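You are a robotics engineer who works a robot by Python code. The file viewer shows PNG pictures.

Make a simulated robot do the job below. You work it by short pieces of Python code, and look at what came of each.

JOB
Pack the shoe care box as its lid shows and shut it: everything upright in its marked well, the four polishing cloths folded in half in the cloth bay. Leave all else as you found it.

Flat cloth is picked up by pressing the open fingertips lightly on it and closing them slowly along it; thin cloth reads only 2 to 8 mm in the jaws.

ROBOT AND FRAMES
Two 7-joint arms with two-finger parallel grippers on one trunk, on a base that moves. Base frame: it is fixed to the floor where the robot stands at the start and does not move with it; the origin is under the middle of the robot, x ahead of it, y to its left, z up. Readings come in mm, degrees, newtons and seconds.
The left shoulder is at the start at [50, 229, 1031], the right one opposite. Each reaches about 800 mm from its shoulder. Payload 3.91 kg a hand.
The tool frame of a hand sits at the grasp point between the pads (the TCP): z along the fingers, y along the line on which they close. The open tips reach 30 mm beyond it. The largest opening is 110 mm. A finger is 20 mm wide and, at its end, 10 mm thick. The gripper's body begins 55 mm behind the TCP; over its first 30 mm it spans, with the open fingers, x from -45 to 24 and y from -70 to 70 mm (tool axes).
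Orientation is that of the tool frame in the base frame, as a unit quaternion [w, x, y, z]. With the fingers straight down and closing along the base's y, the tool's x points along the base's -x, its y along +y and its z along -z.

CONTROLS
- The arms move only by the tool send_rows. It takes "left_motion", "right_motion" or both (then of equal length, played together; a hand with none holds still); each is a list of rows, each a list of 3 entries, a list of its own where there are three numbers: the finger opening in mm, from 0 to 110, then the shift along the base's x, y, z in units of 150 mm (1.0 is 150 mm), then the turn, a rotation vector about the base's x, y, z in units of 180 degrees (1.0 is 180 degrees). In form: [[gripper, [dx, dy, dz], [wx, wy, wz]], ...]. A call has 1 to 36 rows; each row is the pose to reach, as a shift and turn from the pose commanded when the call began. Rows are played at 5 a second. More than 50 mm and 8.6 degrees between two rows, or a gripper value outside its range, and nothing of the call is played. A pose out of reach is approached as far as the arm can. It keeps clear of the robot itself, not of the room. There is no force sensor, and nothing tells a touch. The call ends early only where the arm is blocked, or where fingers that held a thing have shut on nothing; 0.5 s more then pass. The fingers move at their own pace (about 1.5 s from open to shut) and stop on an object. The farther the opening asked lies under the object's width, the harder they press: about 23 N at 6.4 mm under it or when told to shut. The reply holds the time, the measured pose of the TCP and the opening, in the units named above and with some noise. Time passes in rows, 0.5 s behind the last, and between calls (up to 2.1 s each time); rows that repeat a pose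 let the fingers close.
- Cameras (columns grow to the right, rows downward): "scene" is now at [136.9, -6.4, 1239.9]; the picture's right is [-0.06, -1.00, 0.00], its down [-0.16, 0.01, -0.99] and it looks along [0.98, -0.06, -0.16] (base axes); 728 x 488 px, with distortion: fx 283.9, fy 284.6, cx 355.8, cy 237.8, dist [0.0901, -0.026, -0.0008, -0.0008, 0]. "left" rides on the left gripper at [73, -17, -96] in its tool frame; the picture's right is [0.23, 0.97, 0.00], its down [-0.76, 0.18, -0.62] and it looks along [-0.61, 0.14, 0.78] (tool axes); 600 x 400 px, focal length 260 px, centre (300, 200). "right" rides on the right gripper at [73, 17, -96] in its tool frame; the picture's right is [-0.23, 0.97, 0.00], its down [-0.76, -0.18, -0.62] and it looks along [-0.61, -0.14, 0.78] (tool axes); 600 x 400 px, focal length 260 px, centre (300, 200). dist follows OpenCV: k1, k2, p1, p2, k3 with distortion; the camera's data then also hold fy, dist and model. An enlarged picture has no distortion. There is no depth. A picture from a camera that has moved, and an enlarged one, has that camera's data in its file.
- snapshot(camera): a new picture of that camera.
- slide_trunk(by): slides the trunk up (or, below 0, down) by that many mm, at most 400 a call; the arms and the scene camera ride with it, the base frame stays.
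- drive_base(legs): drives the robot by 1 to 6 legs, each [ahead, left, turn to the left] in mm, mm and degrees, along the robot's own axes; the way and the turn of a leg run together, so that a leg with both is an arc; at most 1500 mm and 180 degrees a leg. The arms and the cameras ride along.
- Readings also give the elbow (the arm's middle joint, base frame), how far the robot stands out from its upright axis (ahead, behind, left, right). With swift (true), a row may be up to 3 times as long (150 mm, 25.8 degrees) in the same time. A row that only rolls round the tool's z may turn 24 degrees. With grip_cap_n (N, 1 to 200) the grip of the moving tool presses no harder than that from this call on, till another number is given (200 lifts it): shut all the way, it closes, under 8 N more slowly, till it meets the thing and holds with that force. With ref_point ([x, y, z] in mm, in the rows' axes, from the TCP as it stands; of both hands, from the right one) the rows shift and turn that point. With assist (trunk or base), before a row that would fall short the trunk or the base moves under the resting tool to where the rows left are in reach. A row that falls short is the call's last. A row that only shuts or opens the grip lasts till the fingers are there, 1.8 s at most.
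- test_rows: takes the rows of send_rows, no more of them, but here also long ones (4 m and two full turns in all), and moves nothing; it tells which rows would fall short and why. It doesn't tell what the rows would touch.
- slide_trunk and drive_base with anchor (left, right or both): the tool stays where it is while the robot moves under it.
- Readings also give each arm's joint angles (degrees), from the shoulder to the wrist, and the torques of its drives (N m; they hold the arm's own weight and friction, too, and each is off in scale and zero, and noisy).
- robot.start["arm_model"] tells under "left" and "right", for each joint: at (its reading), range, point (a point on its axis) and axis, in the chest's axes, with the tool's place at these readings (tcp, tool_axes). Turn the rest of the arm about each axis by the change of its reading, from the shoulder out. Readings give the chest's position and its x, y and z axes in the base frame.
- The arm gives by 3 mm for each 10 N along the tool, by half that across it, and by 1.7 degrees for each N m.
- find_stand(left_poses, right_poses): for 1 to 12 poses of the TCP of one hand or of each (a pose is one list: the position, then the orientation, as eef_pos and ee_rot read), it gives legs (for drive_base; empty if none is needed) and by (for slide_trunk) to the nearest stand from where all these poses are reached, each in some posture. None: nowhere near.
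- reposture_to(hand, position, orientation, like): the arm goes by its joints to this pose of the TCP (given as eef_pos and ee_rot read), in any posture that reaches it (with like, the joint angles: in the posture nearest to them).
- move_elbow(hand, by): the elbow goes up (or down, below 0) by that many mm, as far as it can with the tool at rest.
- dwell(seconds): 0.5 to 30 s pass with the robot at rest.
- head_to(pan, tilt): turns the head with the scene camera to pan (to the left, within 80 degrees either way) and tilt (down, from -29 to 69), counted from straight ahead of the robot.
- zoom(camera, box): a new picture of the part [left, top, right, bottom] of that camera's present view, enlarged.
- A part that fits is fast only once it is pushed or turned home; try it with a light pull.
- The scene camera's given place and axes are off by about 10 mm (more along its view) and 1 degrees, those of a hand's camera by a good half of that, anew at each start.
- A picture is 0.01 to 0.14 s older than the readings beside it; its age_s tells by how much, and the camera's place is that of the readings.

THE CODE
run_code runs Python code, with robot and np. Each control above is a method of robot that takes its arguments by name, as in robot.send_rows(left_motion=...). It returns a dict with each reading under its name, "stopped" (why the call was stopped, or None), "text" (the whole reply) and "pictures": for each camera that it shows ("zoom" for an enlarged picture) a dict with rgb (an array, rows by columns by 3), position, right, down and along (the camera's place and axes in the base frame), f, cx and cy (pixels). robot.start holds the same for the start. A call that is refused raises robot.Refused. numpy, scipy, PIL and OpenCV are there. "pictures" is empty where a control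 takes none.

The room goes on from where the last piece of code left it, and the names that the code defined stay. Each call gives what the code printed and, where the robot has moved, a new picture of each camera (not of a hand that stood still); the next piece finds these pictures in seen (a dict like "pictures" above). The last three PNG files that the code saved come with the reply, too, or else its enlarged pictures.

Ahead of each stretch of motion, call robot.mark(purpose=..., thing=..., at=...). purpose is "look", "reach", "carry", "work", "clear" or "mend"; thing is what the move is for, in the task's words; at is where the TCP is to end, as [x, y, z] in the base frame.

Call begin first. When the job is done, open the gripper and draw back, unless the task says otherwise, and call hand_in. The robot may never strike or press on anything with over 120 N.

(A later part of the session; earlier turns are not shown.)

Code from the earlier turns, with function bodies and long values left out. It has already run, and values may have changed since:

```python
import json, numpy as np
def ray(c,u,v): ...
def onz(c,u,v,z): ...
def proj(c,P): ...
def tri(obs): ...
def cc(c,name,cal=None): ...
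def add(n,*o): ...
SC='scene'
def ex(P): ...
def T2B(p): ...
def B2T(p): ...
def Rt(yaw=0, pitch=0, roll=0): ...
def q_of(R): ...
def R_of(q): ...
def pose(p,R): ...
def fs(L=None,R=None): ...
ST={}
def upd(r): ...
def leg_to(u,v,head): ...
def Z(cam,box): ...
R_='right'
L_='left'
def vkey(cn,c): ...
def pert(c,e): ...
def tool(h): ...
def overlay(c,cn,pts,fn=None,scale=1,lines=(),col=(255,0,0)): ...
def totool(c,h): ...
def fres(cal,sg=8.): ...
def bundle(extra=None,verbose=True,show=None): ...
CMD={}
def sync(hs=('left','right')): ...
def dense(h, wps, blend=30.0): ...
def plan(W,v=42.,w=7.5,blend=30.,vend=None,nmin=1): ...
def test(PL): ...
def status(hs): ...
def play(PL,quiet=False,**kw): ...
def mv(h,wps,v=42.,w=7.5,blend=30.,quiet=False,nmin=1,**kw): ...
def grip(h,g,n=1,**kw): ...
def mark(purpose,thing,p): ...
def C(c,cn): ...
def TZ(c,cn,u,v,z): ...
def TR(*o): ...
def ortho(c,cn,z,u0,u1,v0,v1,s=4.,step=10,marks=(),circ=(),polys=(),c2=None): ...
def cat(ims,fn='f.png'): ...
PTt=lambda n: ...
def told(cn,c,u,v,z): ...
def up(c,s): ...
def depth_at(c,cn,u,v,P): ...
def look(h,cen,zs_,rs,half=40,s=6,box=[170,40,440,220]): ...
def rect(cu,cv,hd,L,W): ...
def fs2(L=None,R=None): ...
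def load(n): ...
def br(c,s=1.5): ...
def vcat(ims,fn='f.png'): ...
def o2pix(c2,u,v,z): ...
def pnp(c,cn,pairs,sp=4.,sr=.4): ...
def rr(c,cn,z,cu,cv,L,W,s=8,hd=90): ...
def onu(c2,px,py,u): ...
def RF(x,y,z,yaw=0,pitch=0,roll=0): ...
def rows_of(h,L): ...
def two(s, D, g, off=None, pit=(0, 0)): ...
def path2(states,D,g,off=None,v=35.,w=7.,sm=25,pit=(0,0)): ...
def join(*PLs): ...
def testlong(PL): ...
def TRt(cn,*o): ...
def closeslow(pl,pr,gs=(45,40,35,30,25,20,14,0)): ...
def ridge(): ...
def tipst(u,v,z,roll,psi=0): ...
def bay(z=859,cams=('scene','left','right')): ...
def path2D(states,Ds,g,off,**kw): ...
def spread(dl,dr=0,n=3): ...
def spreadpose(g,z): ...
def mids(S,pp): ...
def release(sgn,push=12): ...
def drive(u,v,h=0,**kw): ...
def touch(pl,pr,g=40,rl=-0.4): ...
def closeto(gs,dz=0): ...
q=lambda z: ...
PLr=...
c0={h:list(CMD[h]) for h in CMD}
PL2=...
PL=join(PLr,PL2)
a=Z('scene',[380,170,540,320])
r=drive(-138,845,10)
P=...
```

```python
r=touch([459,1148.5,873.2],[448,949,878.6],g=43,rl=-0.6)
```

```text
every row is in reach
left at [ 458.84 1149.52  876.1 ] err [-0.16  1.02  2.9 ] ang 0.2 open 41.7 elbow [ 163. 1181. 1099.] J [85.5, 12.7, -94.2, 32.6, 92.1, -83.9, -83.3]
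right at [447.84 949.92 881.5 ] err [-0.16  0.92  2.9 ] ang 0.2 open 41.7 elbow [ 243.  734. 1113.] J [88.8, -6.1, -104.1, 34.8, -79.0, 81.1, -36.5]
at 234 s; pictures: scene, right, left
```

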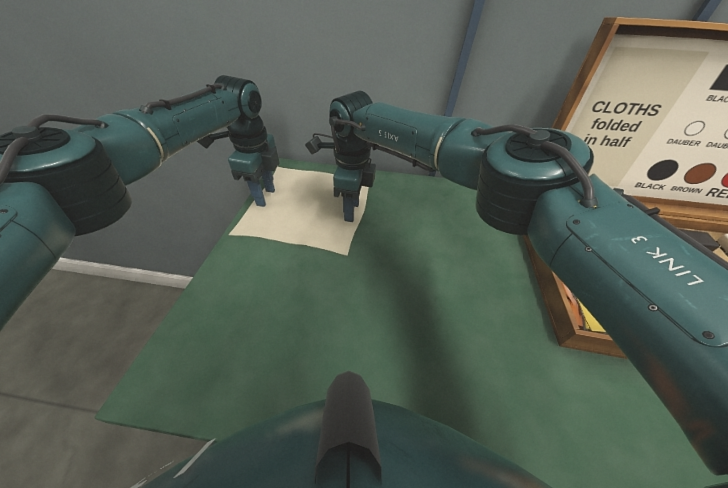

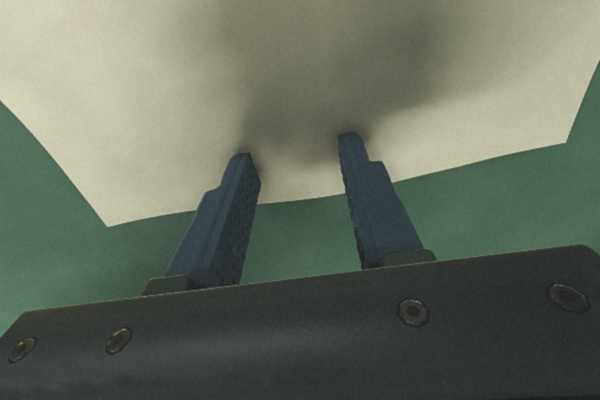

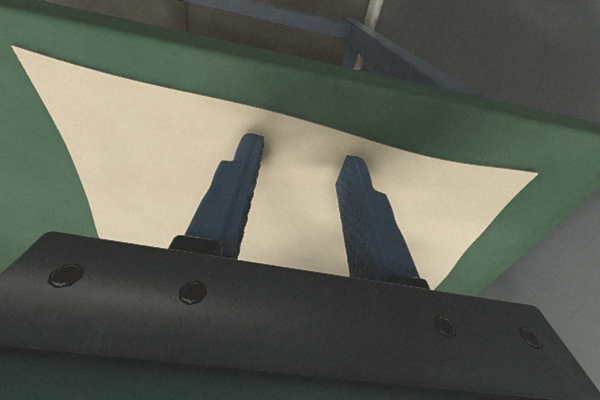

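```python
mids(seen,{'left':[(11,45),(538,173)],'right':[(107,227),(567,143)]})
mark('work','pinch the cream cloth along its middle',CMD['right'][0])
try: r=closeto((31,19))
except RuntimeError: pass
cat([br(Z('left',[220,70,400,200]),1.2),br(Z('right',[210,110,390,240]),1.2)])
```

```text
left mid [ 457.69 1173.09  846.1 ] len 253.94663994314024 tcp [ 458.84 1149.52  876.1 ]
right mid [446.95 930.51 851.5 ] len 252.84409805507926 tcp [447.84 949.92 881.5 ]
left at [ 459.11 1148.87  876.1 ] err [0.11 0.37 2.9 ] ang 0.2 open 18.9 elbow [ 163. 1180. 1099.] J [85.5, 12.6, -94.1, 32.4, 92.0, -84.0, -83.4]
right at [447.62 949.96 881.6 ] err [-0.38  0.96  3.  ] ang 0.4 open 20.1 elbow [ 245.  732. 1114.] J [89.0, -5.8, -104.1, 35.5, -79.2, 80.8, -36.2]
at 235 s; pictures: scene, right, left, f.png
```

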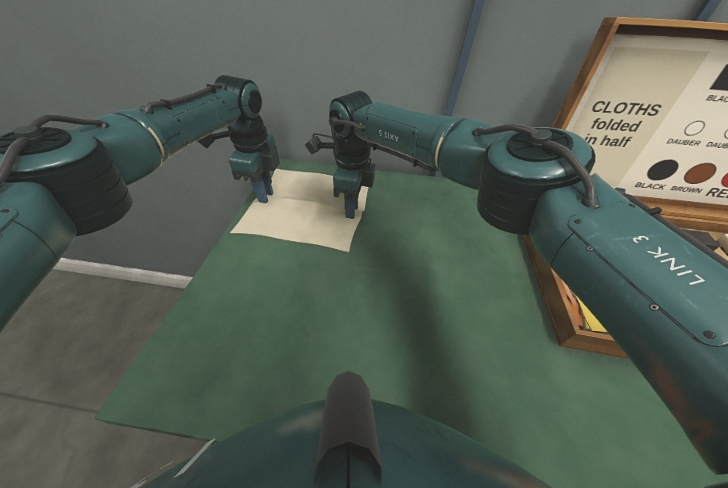

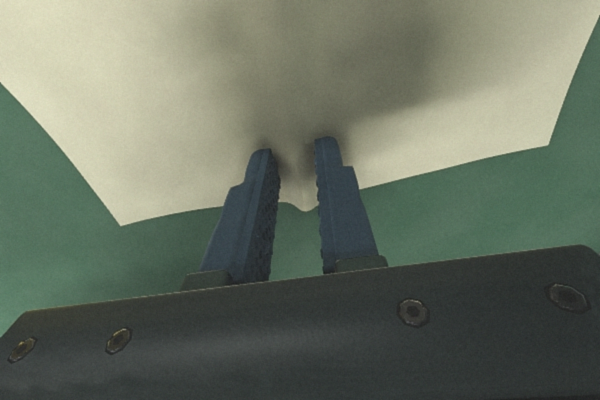

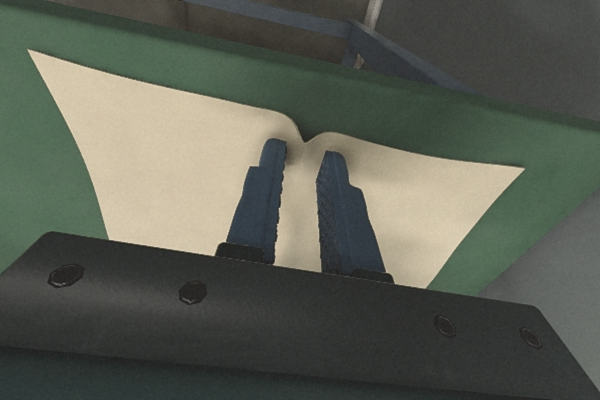

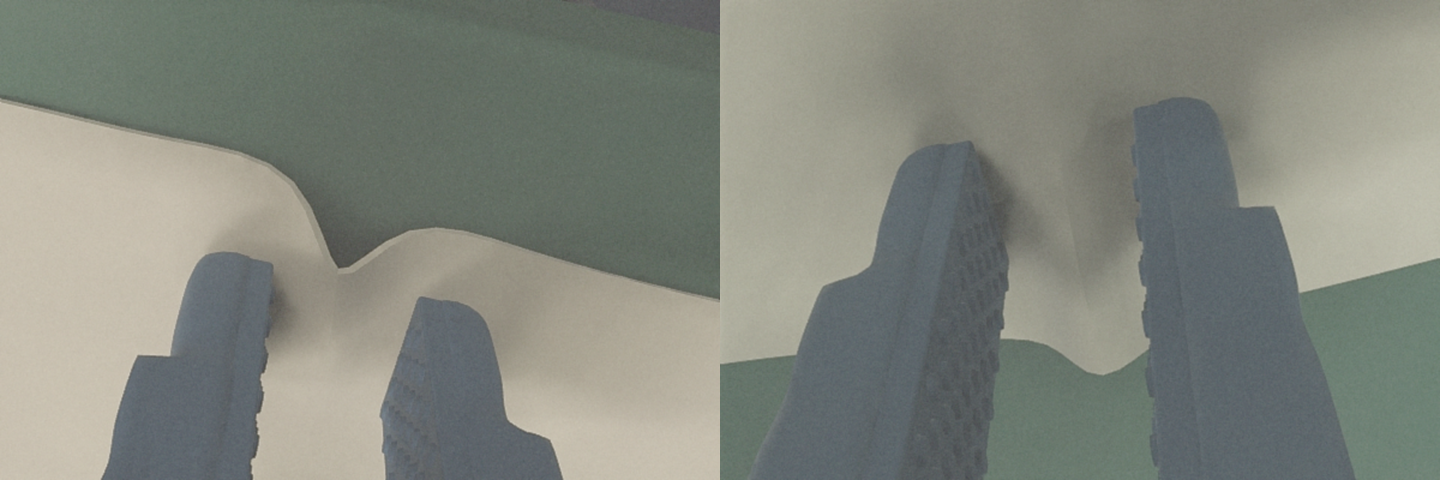

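```python
try: r=closeto((13,0),dz=1.2)
except RuntimeError: pass
cat([br(Z('left',[220,70,400,200]),1.2),br(Z('right',[210,110,390,240]),1.2)]);br(Z('scene',[220,155,385,265]),1.4).save('a.png')
```

```text
left at [ 458.97 1148.63  876.2 ] err [-0.03  0.13  1.8 ] ang 0.2 open 3.0 elbow [ 163. 1180. 1098.] J [85.5, 12.5, -94.0, 32.4, 92.1, -84.1, -83.6]
right at [448.44 949.97 882.5 ] err [0.44 0.97 2.7 ] ang 0.6 open 3.0 elbow [ 245.  731. 1114.] J [89.1, -5.6, -104.0, 35.8, -79.2, 80.7, -36.0]
at 241 s; pictures: scene, right, left, f.png, a.png
```

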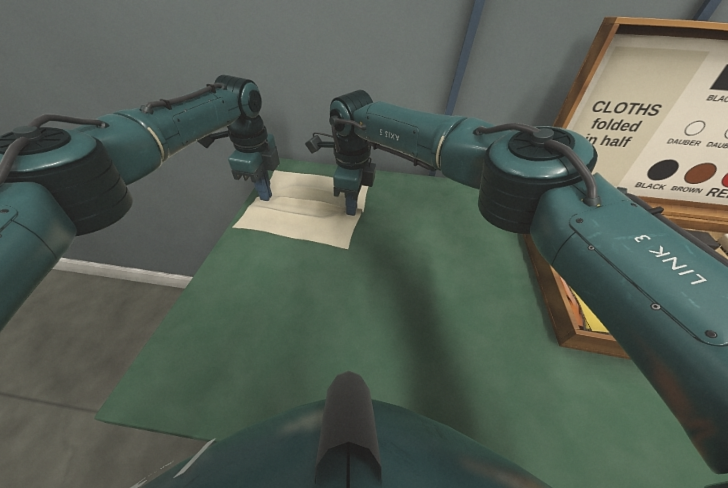

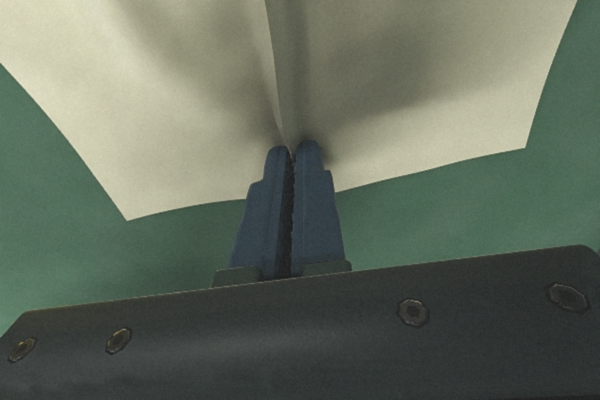

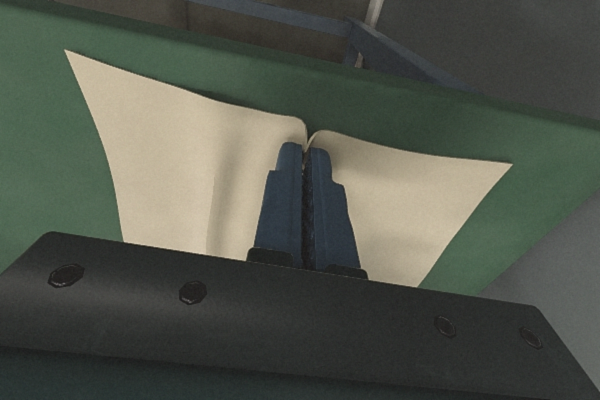

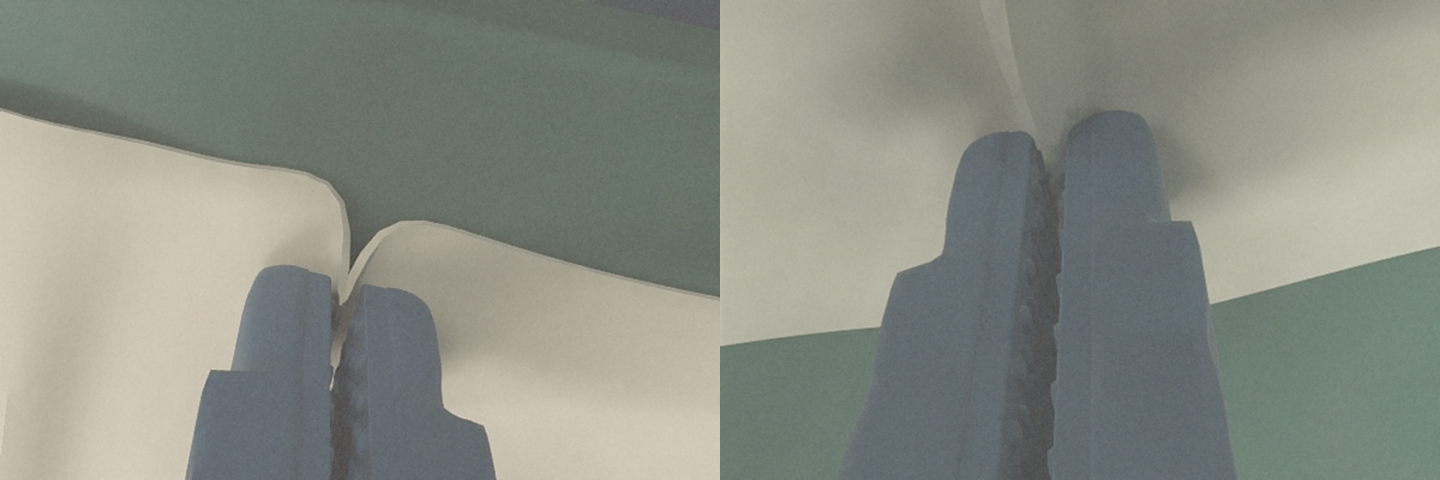

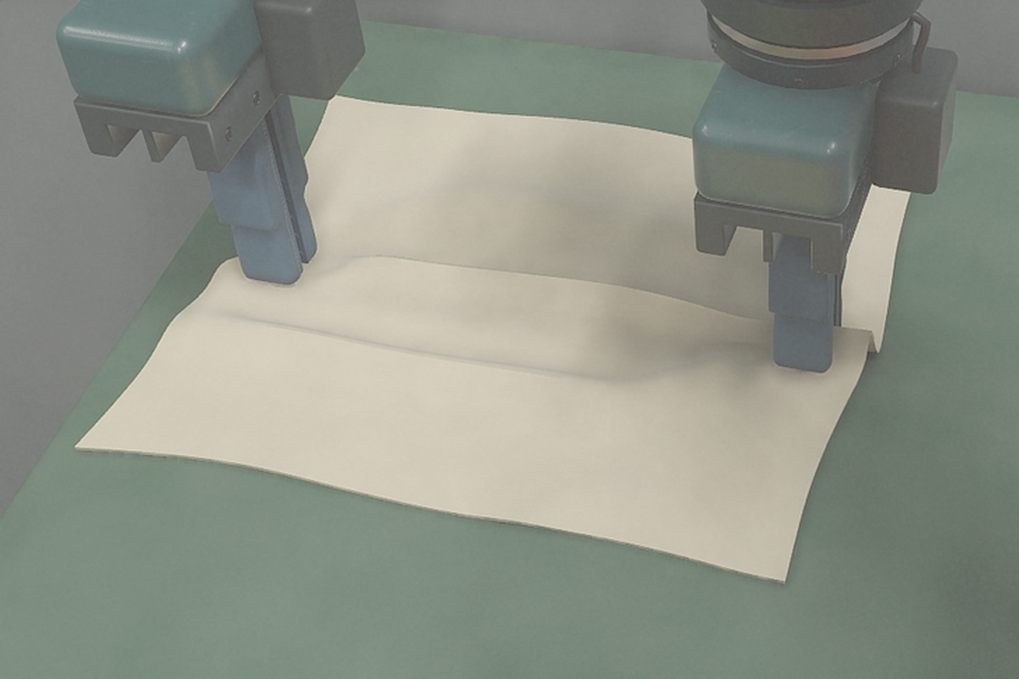

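```python
RLn=CMD['left'][1];pl=CMD['left'][0].copy();q=lambda z,dv=0:np.array([pl[0],pl[1]+dv,z])
mark('mend','pinch on the cream cloth',q(876))
r=play({'left':[(q(879),RLn,0),(q(884),RLn,20),(q(888),RLn,34),(q(888),RLn,34)]})
cat([br(Z('left',[220,70,400,200]),1.2),br(Z('right',[210,110,390,240]),1.2)]);br(Z('scene',[220,155,385,265]),1.4).save('a.png')
```

```text
left at [ 458.33 1149.91  887.6 ] err [-0.67  1.41 -0.4 ] ang 0.3 open 34.2 elbow [ 162. 1185. 1104.] J [86.5, 13.4, -93.5, 33.9, 92.0, -85.2, -83.0]
at 241 s; pictures: scene, left, f.png, a.png
```

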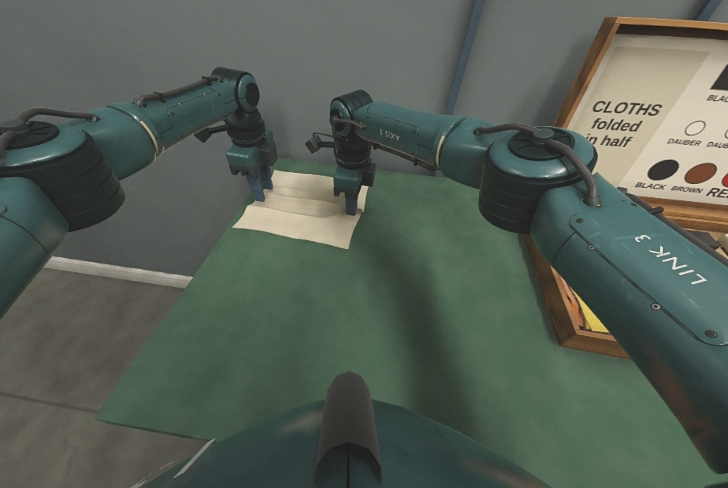

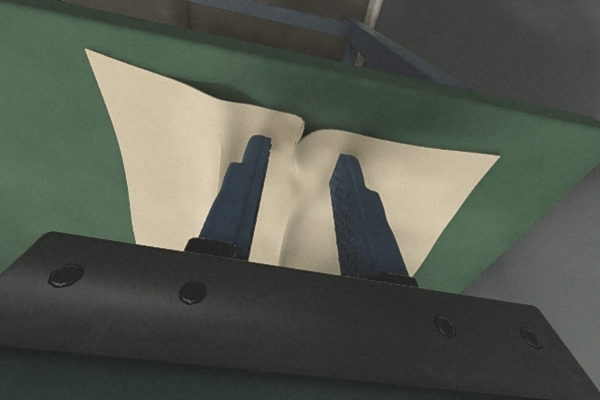

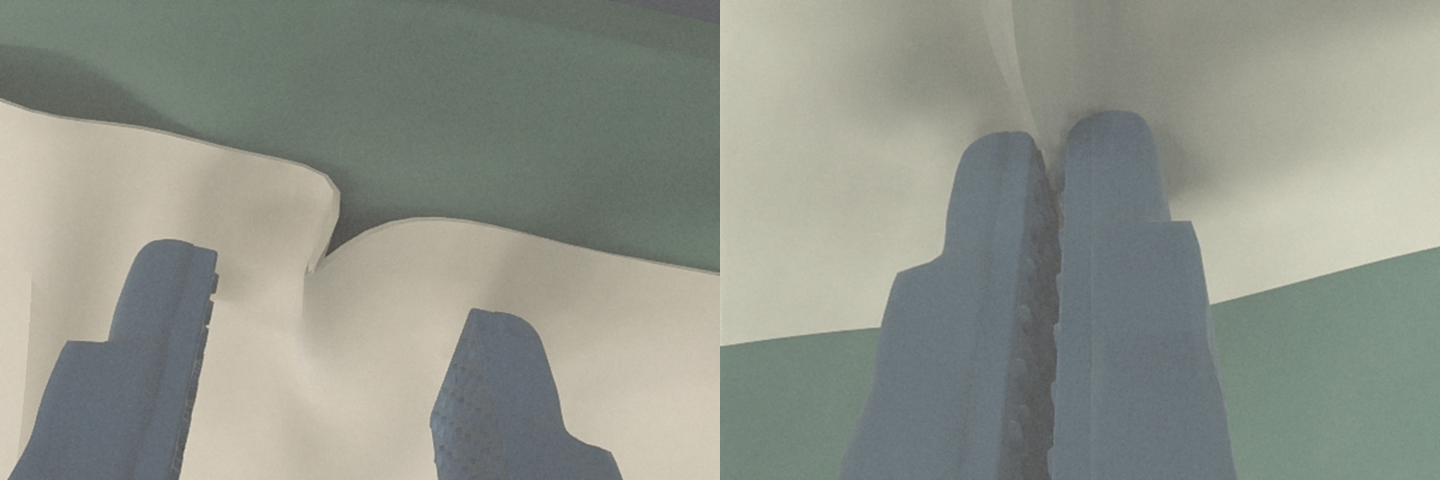

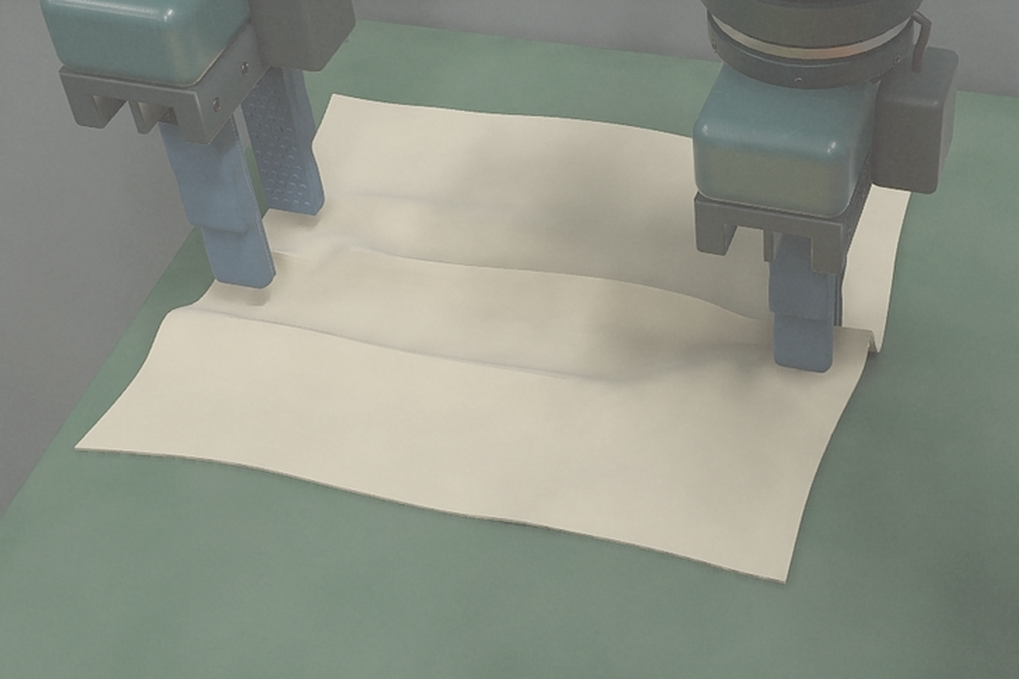

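```python
q=lambda z:np.array([458.5,1146,z])
r=play({'left':[(q(879),RLn,34),(q(873.8),RLn,34),(q(873.8),RLn,34)]+[(q(873.8),RLn,g) for g in(44,54,64,70)]})
cat([br(Z('left',[190,60,430,220]),1.2),br(Z('right',[210,110,390,240]),1.2)]);br(Z('scene',[220,155,385,265]),1.4).save('a.png')
```

```text
left at [ 458.32 1146.71  876.  ] err [-0.18  0.71  2.2 ] ang 0.3 open 69.0 elbow [ 163. 1182. 1098.] J [85.3, 12.9, -93.4, 33.5, 91.3, -84.1, -82.6]
at 244 s; pictures: scene, left, f.png, a.png
```

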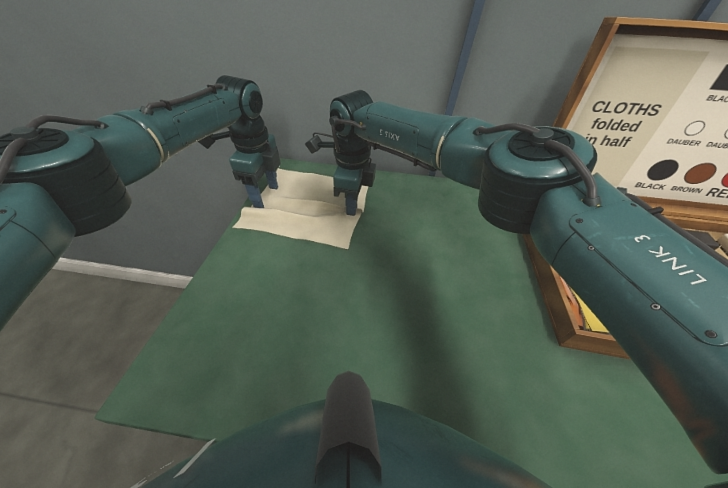

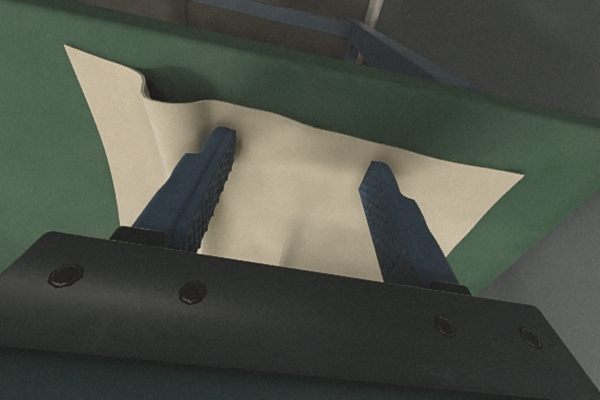

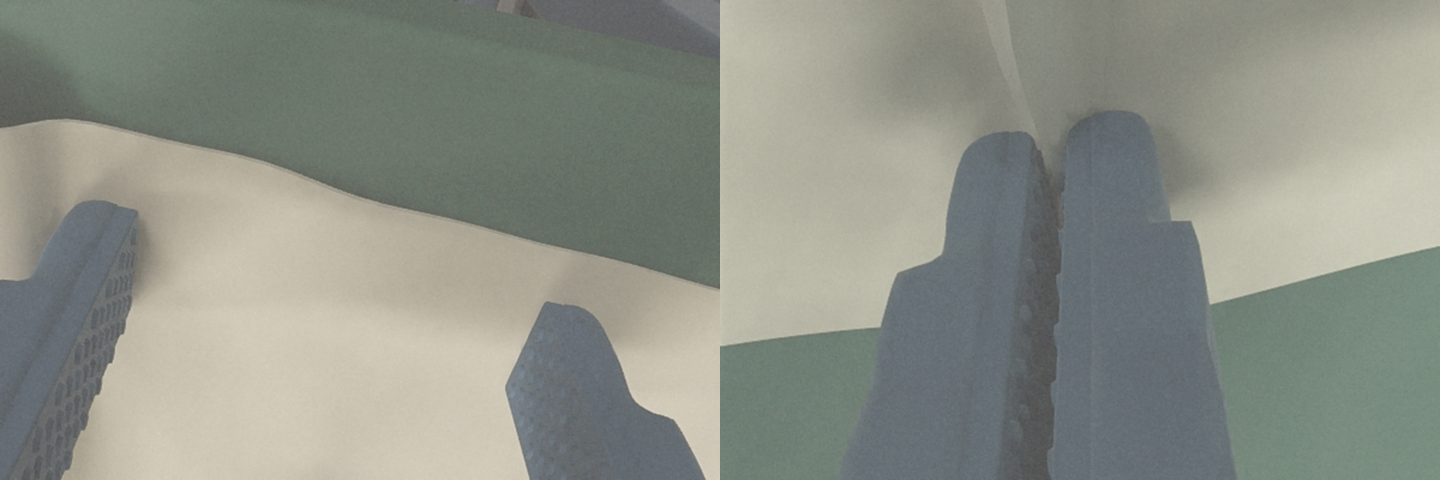

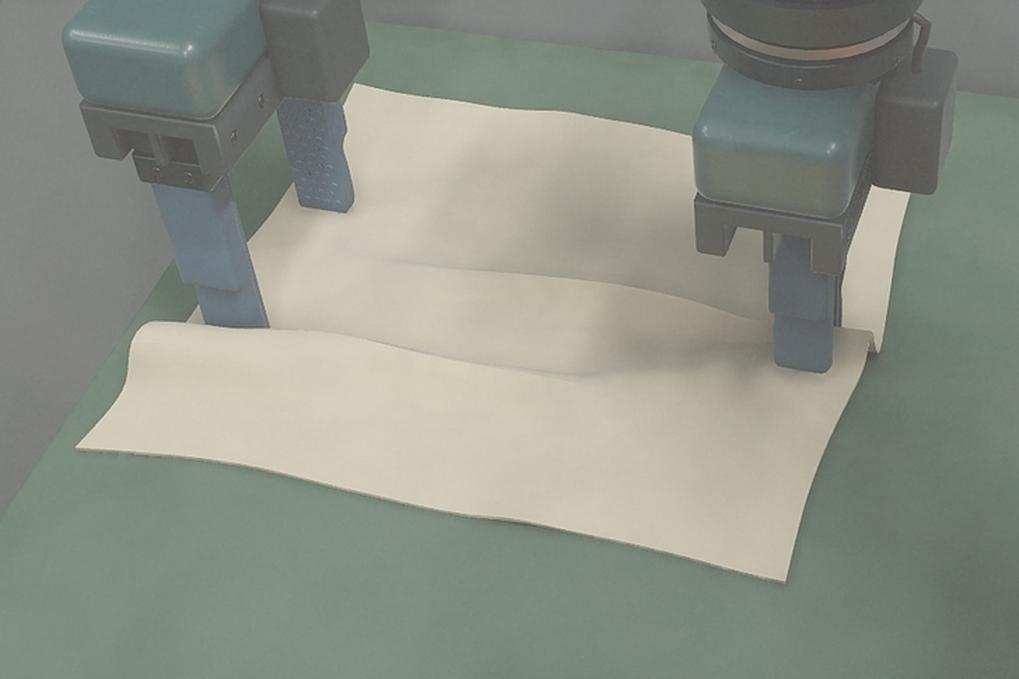

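```python
try: r=play({'left':[(q(874.3),RLn,g) for g in(56,42)]})
except RuntimeError: CMD['left'][2]=ST['left_opening']
cat([br(Z('left',[190,60,430,220]),1.2),br(Z('right',[210,110,390,240]),1.2)]);br(Z('scene',[220,155,385,265]),1.4).save('a.png')
```

```text
left at [ 458.06 1146.54  876.  ] err [-0.44  0.54  1.7 ] ang 0.3 open 40.5 elbow [ 163. 1183. 1102.] J [86.2, 13.0, -96.5, 33.8, 94.2, -83.1, -82.4]
at 245 s; pictures: scene, left, f.png, a.png
```

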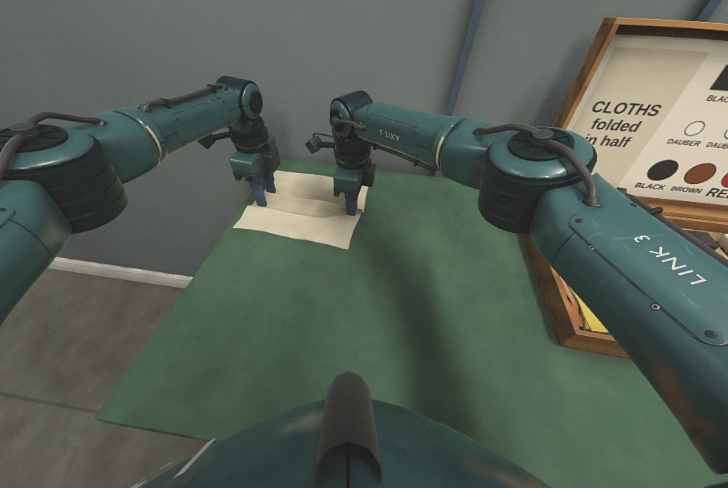

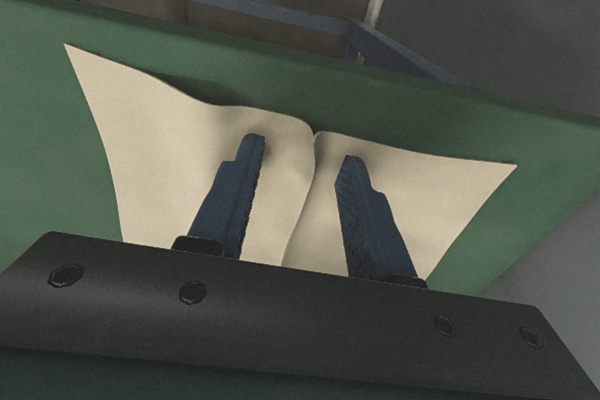

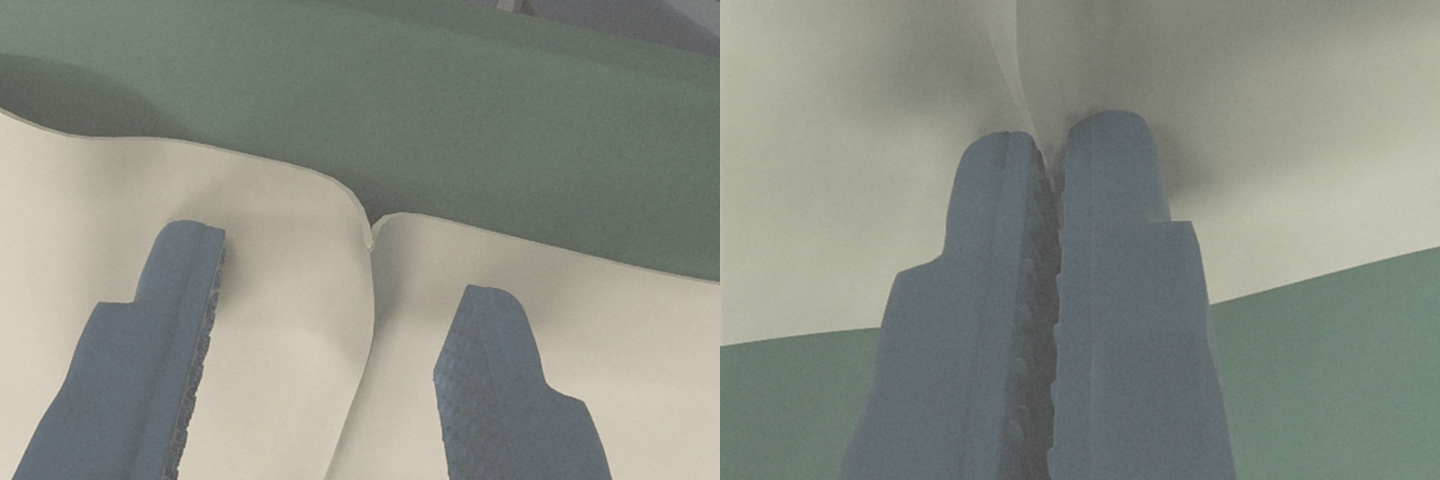

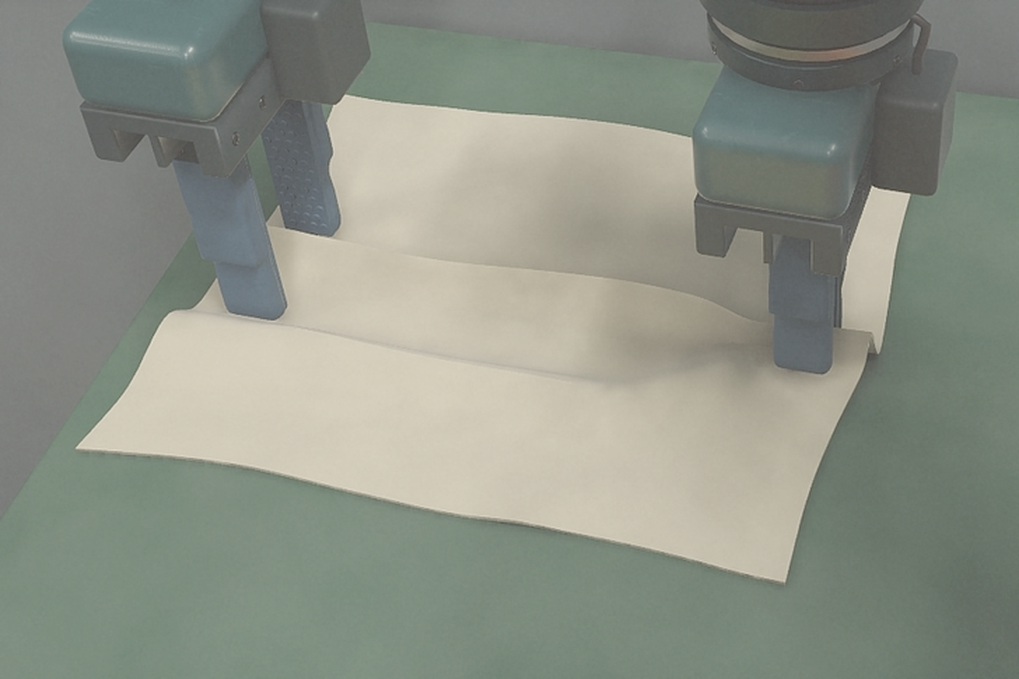

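```python
status(['left','right'])
print(CMD['left'][0],CMD['left'][2],CMD['right'][0],CMD['right'][2])
import inspect
```

```text
left at [ 458.06 1146.54  876.  ] err [-0.44  0.54  1.7 ] ang 0.3 open 40.5 elbow [ 163. 1183. 1102.] J [86.2, 13.0, -96.5, 33.8, 94.2, -83.1, -82.4]
right at [448.25 949.92 882.4 ] err [0.25 0.92 2.6 ] ang 0.6 open 3.0 elbow [ 245.  731. 1115.] J [89.0, -5.6, -104.0, 35.7, -79.2, 80.6, -36.0]
[ 458.5 1146.   874.3] 42 [448.  949.  879.8] 0
at 245 s; pictures: none, as the robot has not moved
```

```python
mark('reach','cream polishing cloth',[458.5,1146,877])
RLn=CMD['left'][1]
L=[(np.array([459.5,1146,877.0]),RLn,42)]+[(np.array([460,1146,877.0]),RLn,g) for g in (34,26,18,10)]+[(np.array([460,1146,877.0]),RLn,0)]*2
try: play({'left':L})
except RuntimeError as e: print(e)
```

```text
left at [ 460.07 1147.15  877.2 ] err [0.07 1.15 0.2 ] ang 0.3 open 2.7 elbow [ 165. 1179. 1102.] J [86.1, 12.1, -96.2, 32.0, 94.2, -83.5, -83.4]
at 252 s; pictures: scene, left
```

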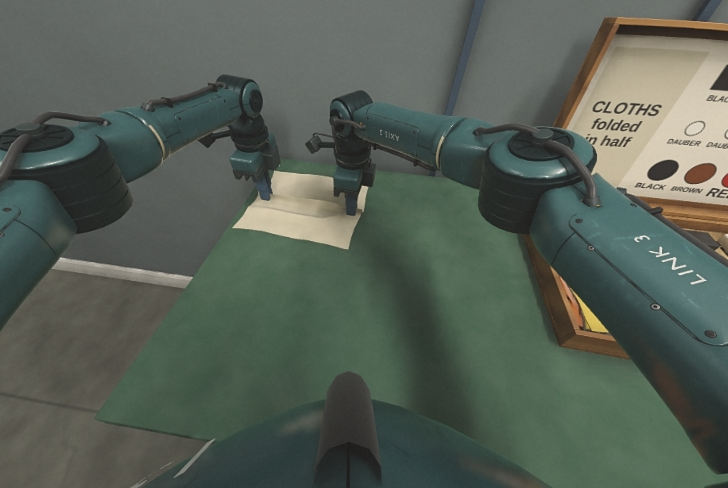

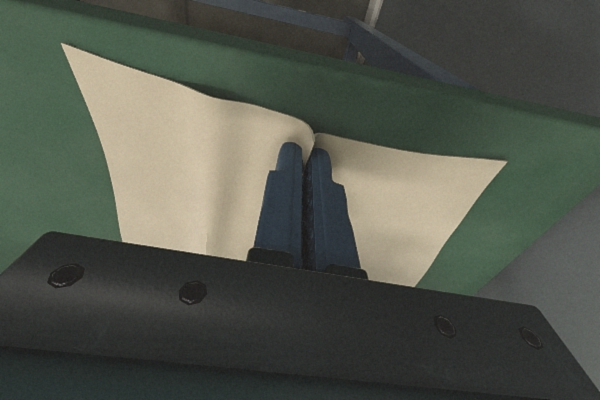

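```python
a=Z('left',[230,90,400,230]);b=Z('scene',[215,150,385,265]);c=Z('right',[0,0,600,400])
```

```text
at 252 s; pictures: 799_zoom.png, 800_zoom.png, 801_zoom.png
```

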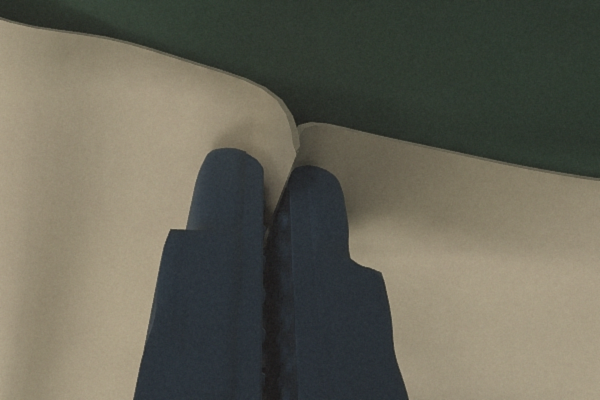

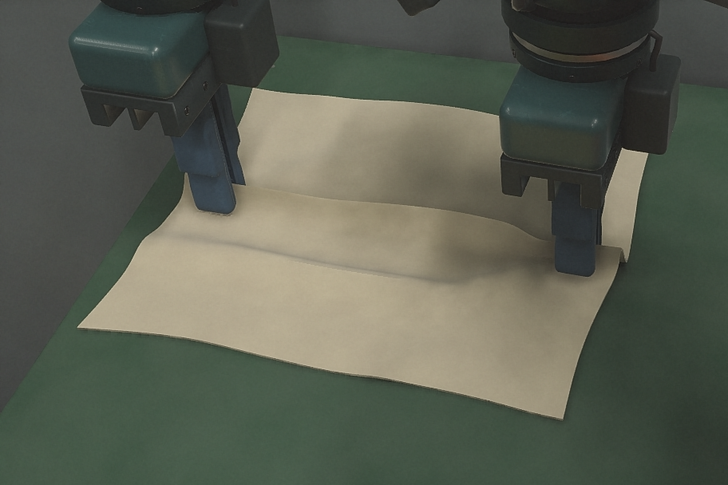

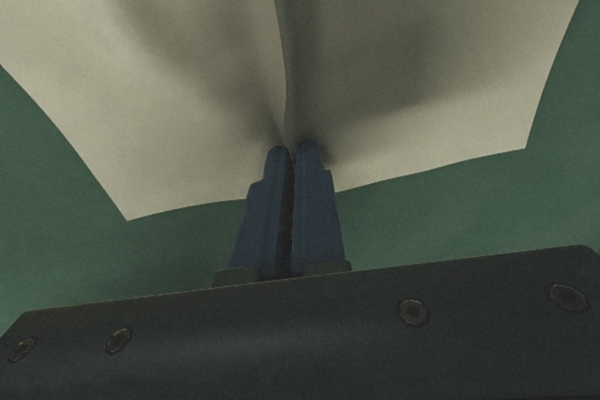

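```python
s0,D,off0=ridge();print(s0,D,off0)
off={'left':np.array([0,0,-2.3]),'right':np.array([0,1.,2.3])}
ph,_=RF(489,-105,1057.5)
hang=[ph[0],ph[1],1057.5,10,-10]
s1=[s0[0]-25,s0[1]-5,1010,s0[3]+4,0]
PL=path2([s0,s1,(385,985,1055,-55,0),hang],D+1,0,off,v=30,w=6.5,sm=40)
print(len(PL['left']),hang)
print(testlong(PL) if len(PL['left'])>36 else test(PL))
```

```text
[np.float64(454.1938598591175), np.float64(1048.5970234872293), np.float64(879.75), np.float64(-93.41099639036129), 0.0] 197.4643258920457 {'left': array([ 0.  ,  0.  , -2.55]), 'right': array([0.  , 0.  , 2.55])}
22 [np.float64(361.6225840073114), np.float64(827.7138464635223), 1057.5, 10, -10]
every row is in reach
at 252 s; pictures: scene
```

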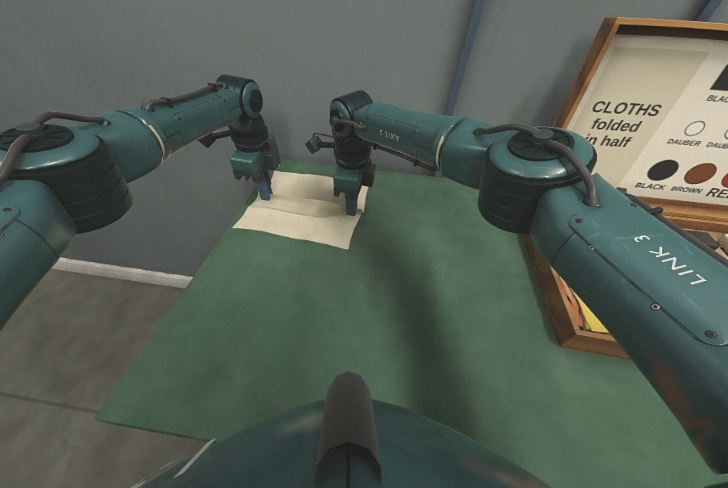

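```python
mark('carry','cream polishing cloth',PL['right'][-1][0])
play(PL)
```

```text
left at [ 263.56  810.72 1055.5 ] err [-0.33  0.23  0.3 ] ang 0.2 open 2.7 elbow [ 157. 1127. 1236.] J [111.3, 3.0, -92.2, 87.5, 112.3, -79.8, 83.8]
right at [ 459.99  846.28 1060.3 ] err [0.64 0.34 0.5 ] ang 0.4 open 2.7 elbow [ 249.  663. 1207.] J [106.2, 7.1, -97.9, 47.4, -82.2, 102.9, -140.9]
at 258 s; pictures: scene, right, left
```

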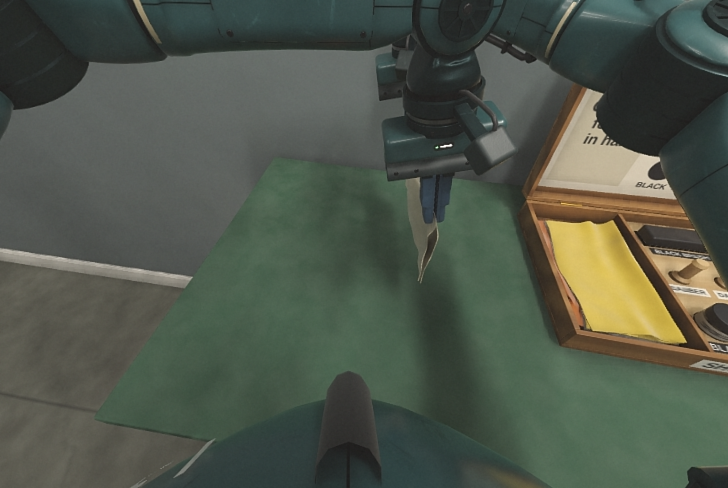

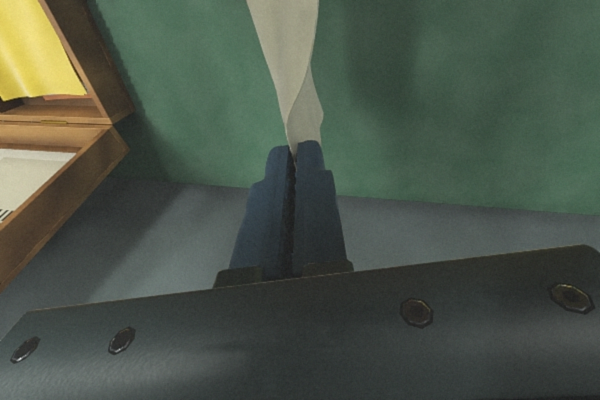

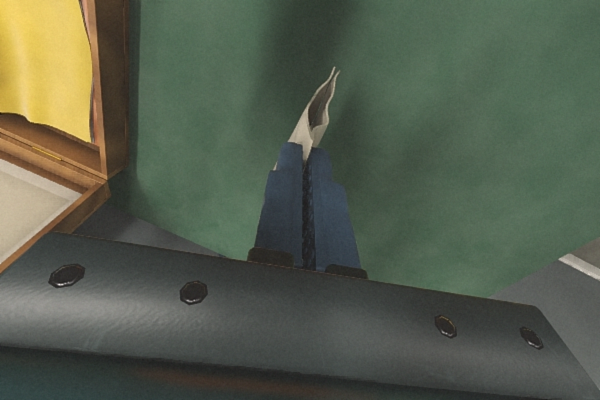

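```python
a=Z('left',[270,45,380,170]);b=Z('scene',[380,170,480,300]);c=Z('scene',[510,190,728,370])
```

```text
at 258 s; pictures: 806_zoom.png, 807_zoom.png, 808_zoom.png
```

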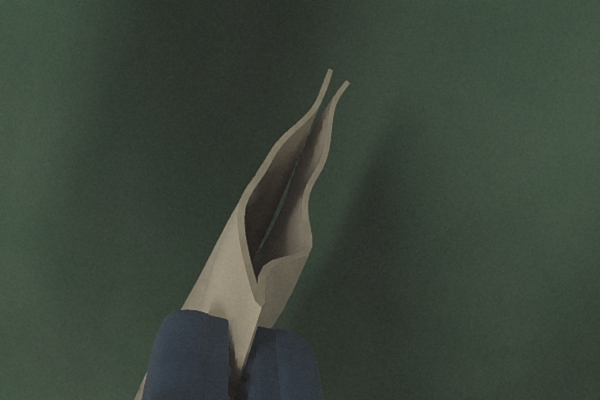

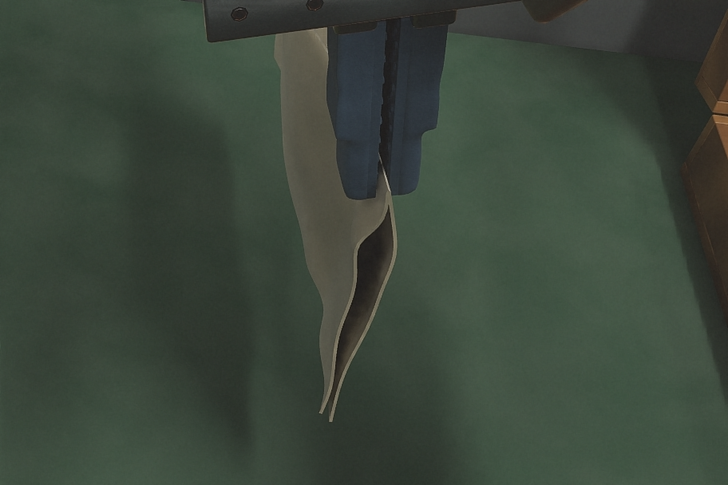

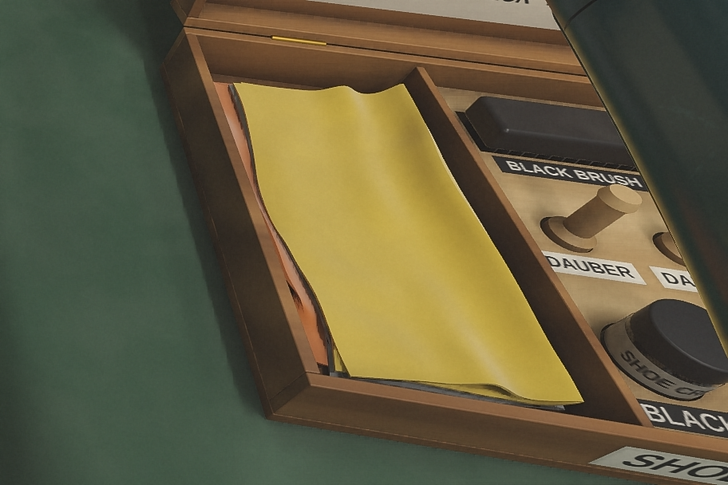

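```python
print(TR(('left',a,331,69),('scene',b,331,421)))
print(TR(('left',a,349,82),('scene',b,320,412)))
print(TR(('left',a,262,305),('scene',b,389,200)))
```

```text
(array([236.1 , 800.62, 917.97]), [0.7, 0.7])
(array([235.88, 805.96, 923.22]), [0.8, 0.8])
(array([ 246.65,  804.57, 1034.93]), [0.3, 0.3])
at 258 s; pictures: none, as the robot has not moved
```

```python
mark('carry','cream polishing cloth',[462,567,1058])
drive(-126,672,0)
print(ridge())
```

```text
None base [-126.29  672.42 1123.5 ] -0.06009303931686738
left at [ 263.04  567.86 1055.  ] err [0. 0. 0.] ang 0.0 open 2.7 elbow [ 213.  898. 1235.] J [111.2, 3.1, -92.2, 87.6, 112.3, -79.8, 83.7]
right at [ 461.73  568.08 1059.9 ] err [0. 0. 0.] ang 0.0 open 2.7 elbow [ 222.  423. 1207.] J [106.2, 7.3, -97.9, 47.7, -82.1, 102.9, -140.6]
([np.float64(362.3877129697355), np.float64(567.9658510760701), np.float64(1057.45), np.float64(0.06301240457807024), 0.0], np.float64(198.6879211225484), {'left': array([ 0.  ,  0.  , -2.45]), 'right': array([0.  , 0.  , 2.45])})
at 260 s; pictures: scene, right, left
```

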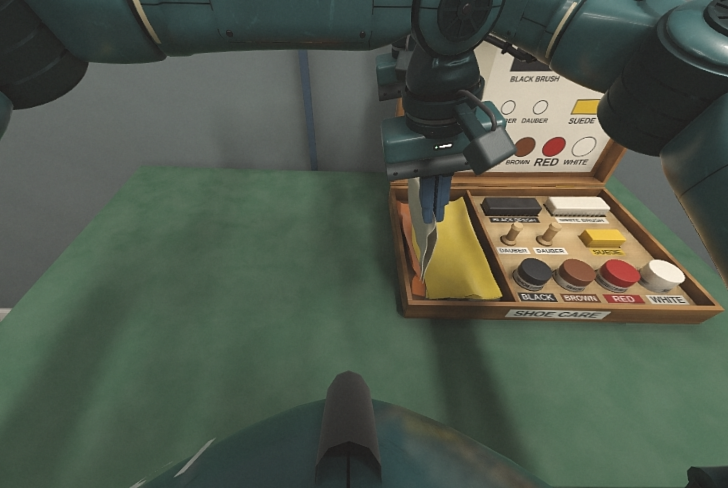

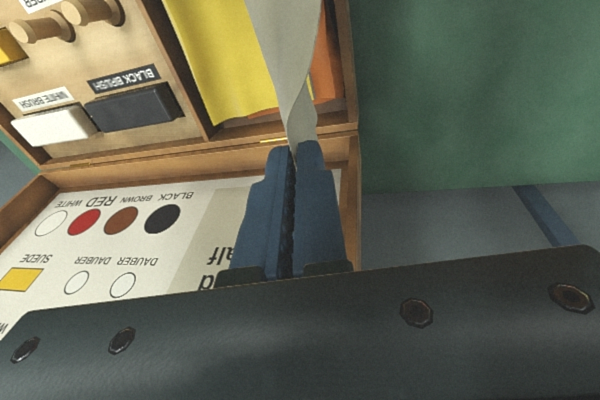

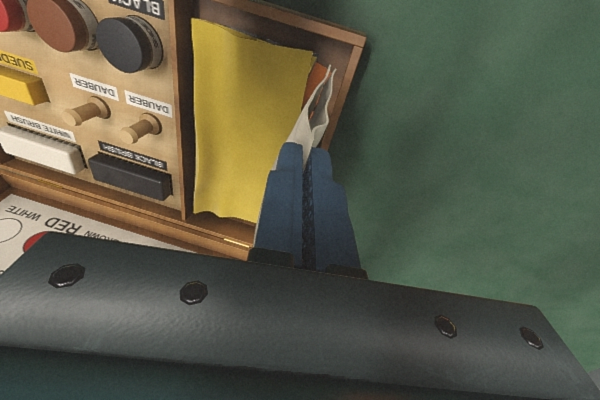

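```python
cur,D,_=ridge();cur[4]=-10
PL=path2([cur,tipst(363.5,555,992,-10),tipst(363.5,508,939,-10),tipst(363.5,462,887,-10),tipst(363.5,449,886,-10)],D,0,off,v=18,w=5,sm=14)
print(len(PL['left']),test(PL))
mark('carry','cream polishing cloth',PL['right'][-1][0])
play(PL)
```

```text
13 every row is in reach
left at [263.92 453.48 913.6 ] err [-0.24 -0.73  0.36] ang 0.1 open 2.7 elbow [ 209.  779. 1149.] J [95.9, -19.5, -101.8, 65.0, 102.3, -69.9, 82.8]
right at [462.45 454.28 917.4 ] err [-0.39 -0.93 -0.44] ang 0.3 open 2.7 elbow [ 211.  325. 1142.] J [94.6, 25.7, -102.8, 63.3, -89.4, 88.0, -142.7]
at 265 s; pictures: scene, right, left
```

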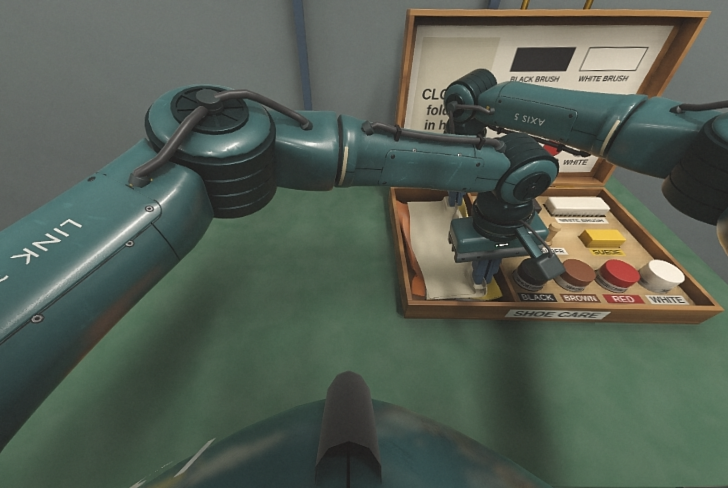

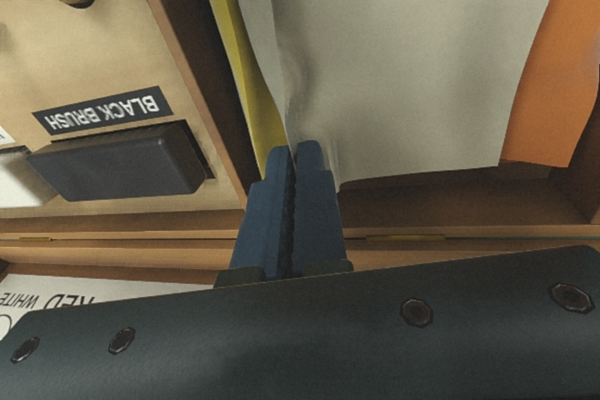

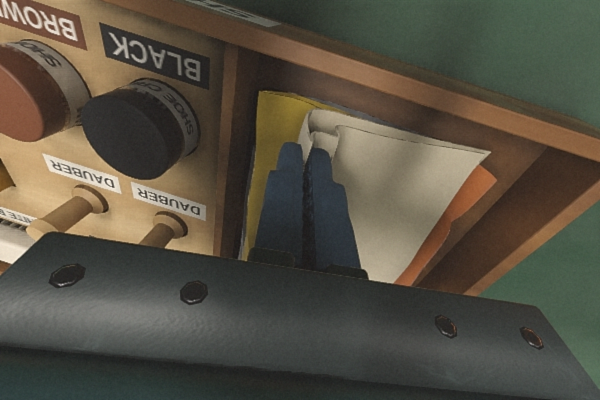

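```python
a=Z('left',[240,70,510,250]);b=Z('scene',[385,185,535,315]);c=Z('right',[200,0,600,266])
```

```text
at 265 s; pictures: 814_zoom.png, 815_zoom.png, 816_zoom.png
```

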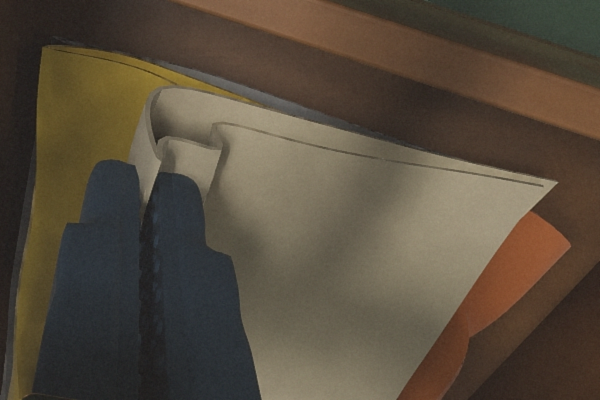

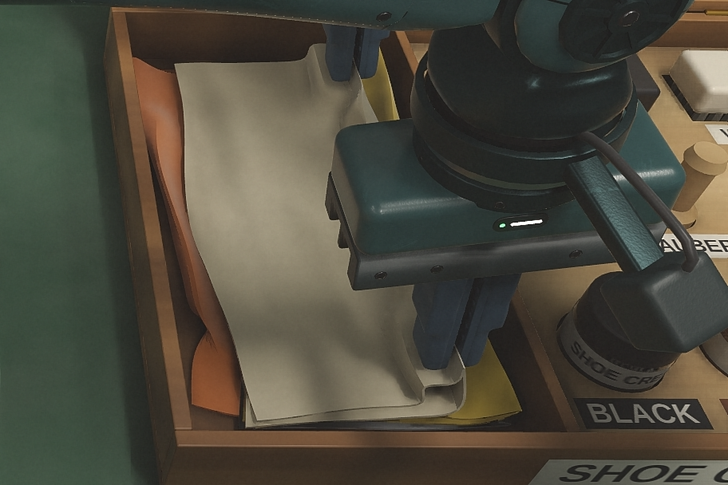

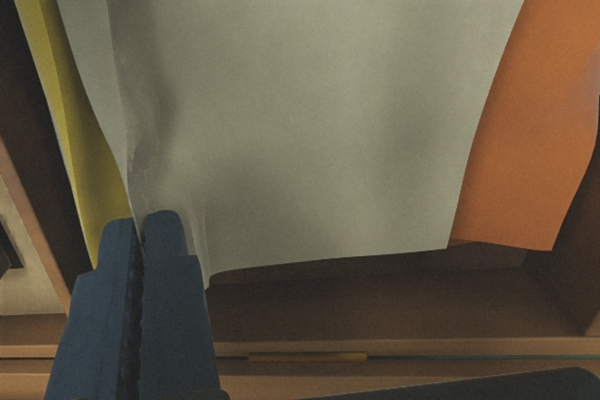

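```python
print(TR(('left',a,557,181),('scene',b,245,427)))
print(TR(('left',a,165,90),('scene',b,458,414)))
print(TR(('left',a,217,124),('scene',b,418,404)))
print(TR(('right',c,446,248),('scene',b,175,64)))
print(TR(('right',c,208,288),('scene',b,310,46)))
print(TR(('left',a,42,47),('scene',b,522,413)))
```

```text
(array([236.65, 541.56, 864.54]), [0.9, 0.9])
(array([240.54, 446.35, 871.81]), [0.2, 0.2])
(array([246.92, 460.91, 867.95]), [1.2, 1.2])
(array([482.93, 543.42, 871.75]), [2.1, 2.1])
(array([484.53, 465.25, 884.73]), [1.8, 1.8])
(array([239.7 , 417.35, 873.3 ]), [1.1, 1.1])
at 265 s; pictures: none, as the robot has not moved
```

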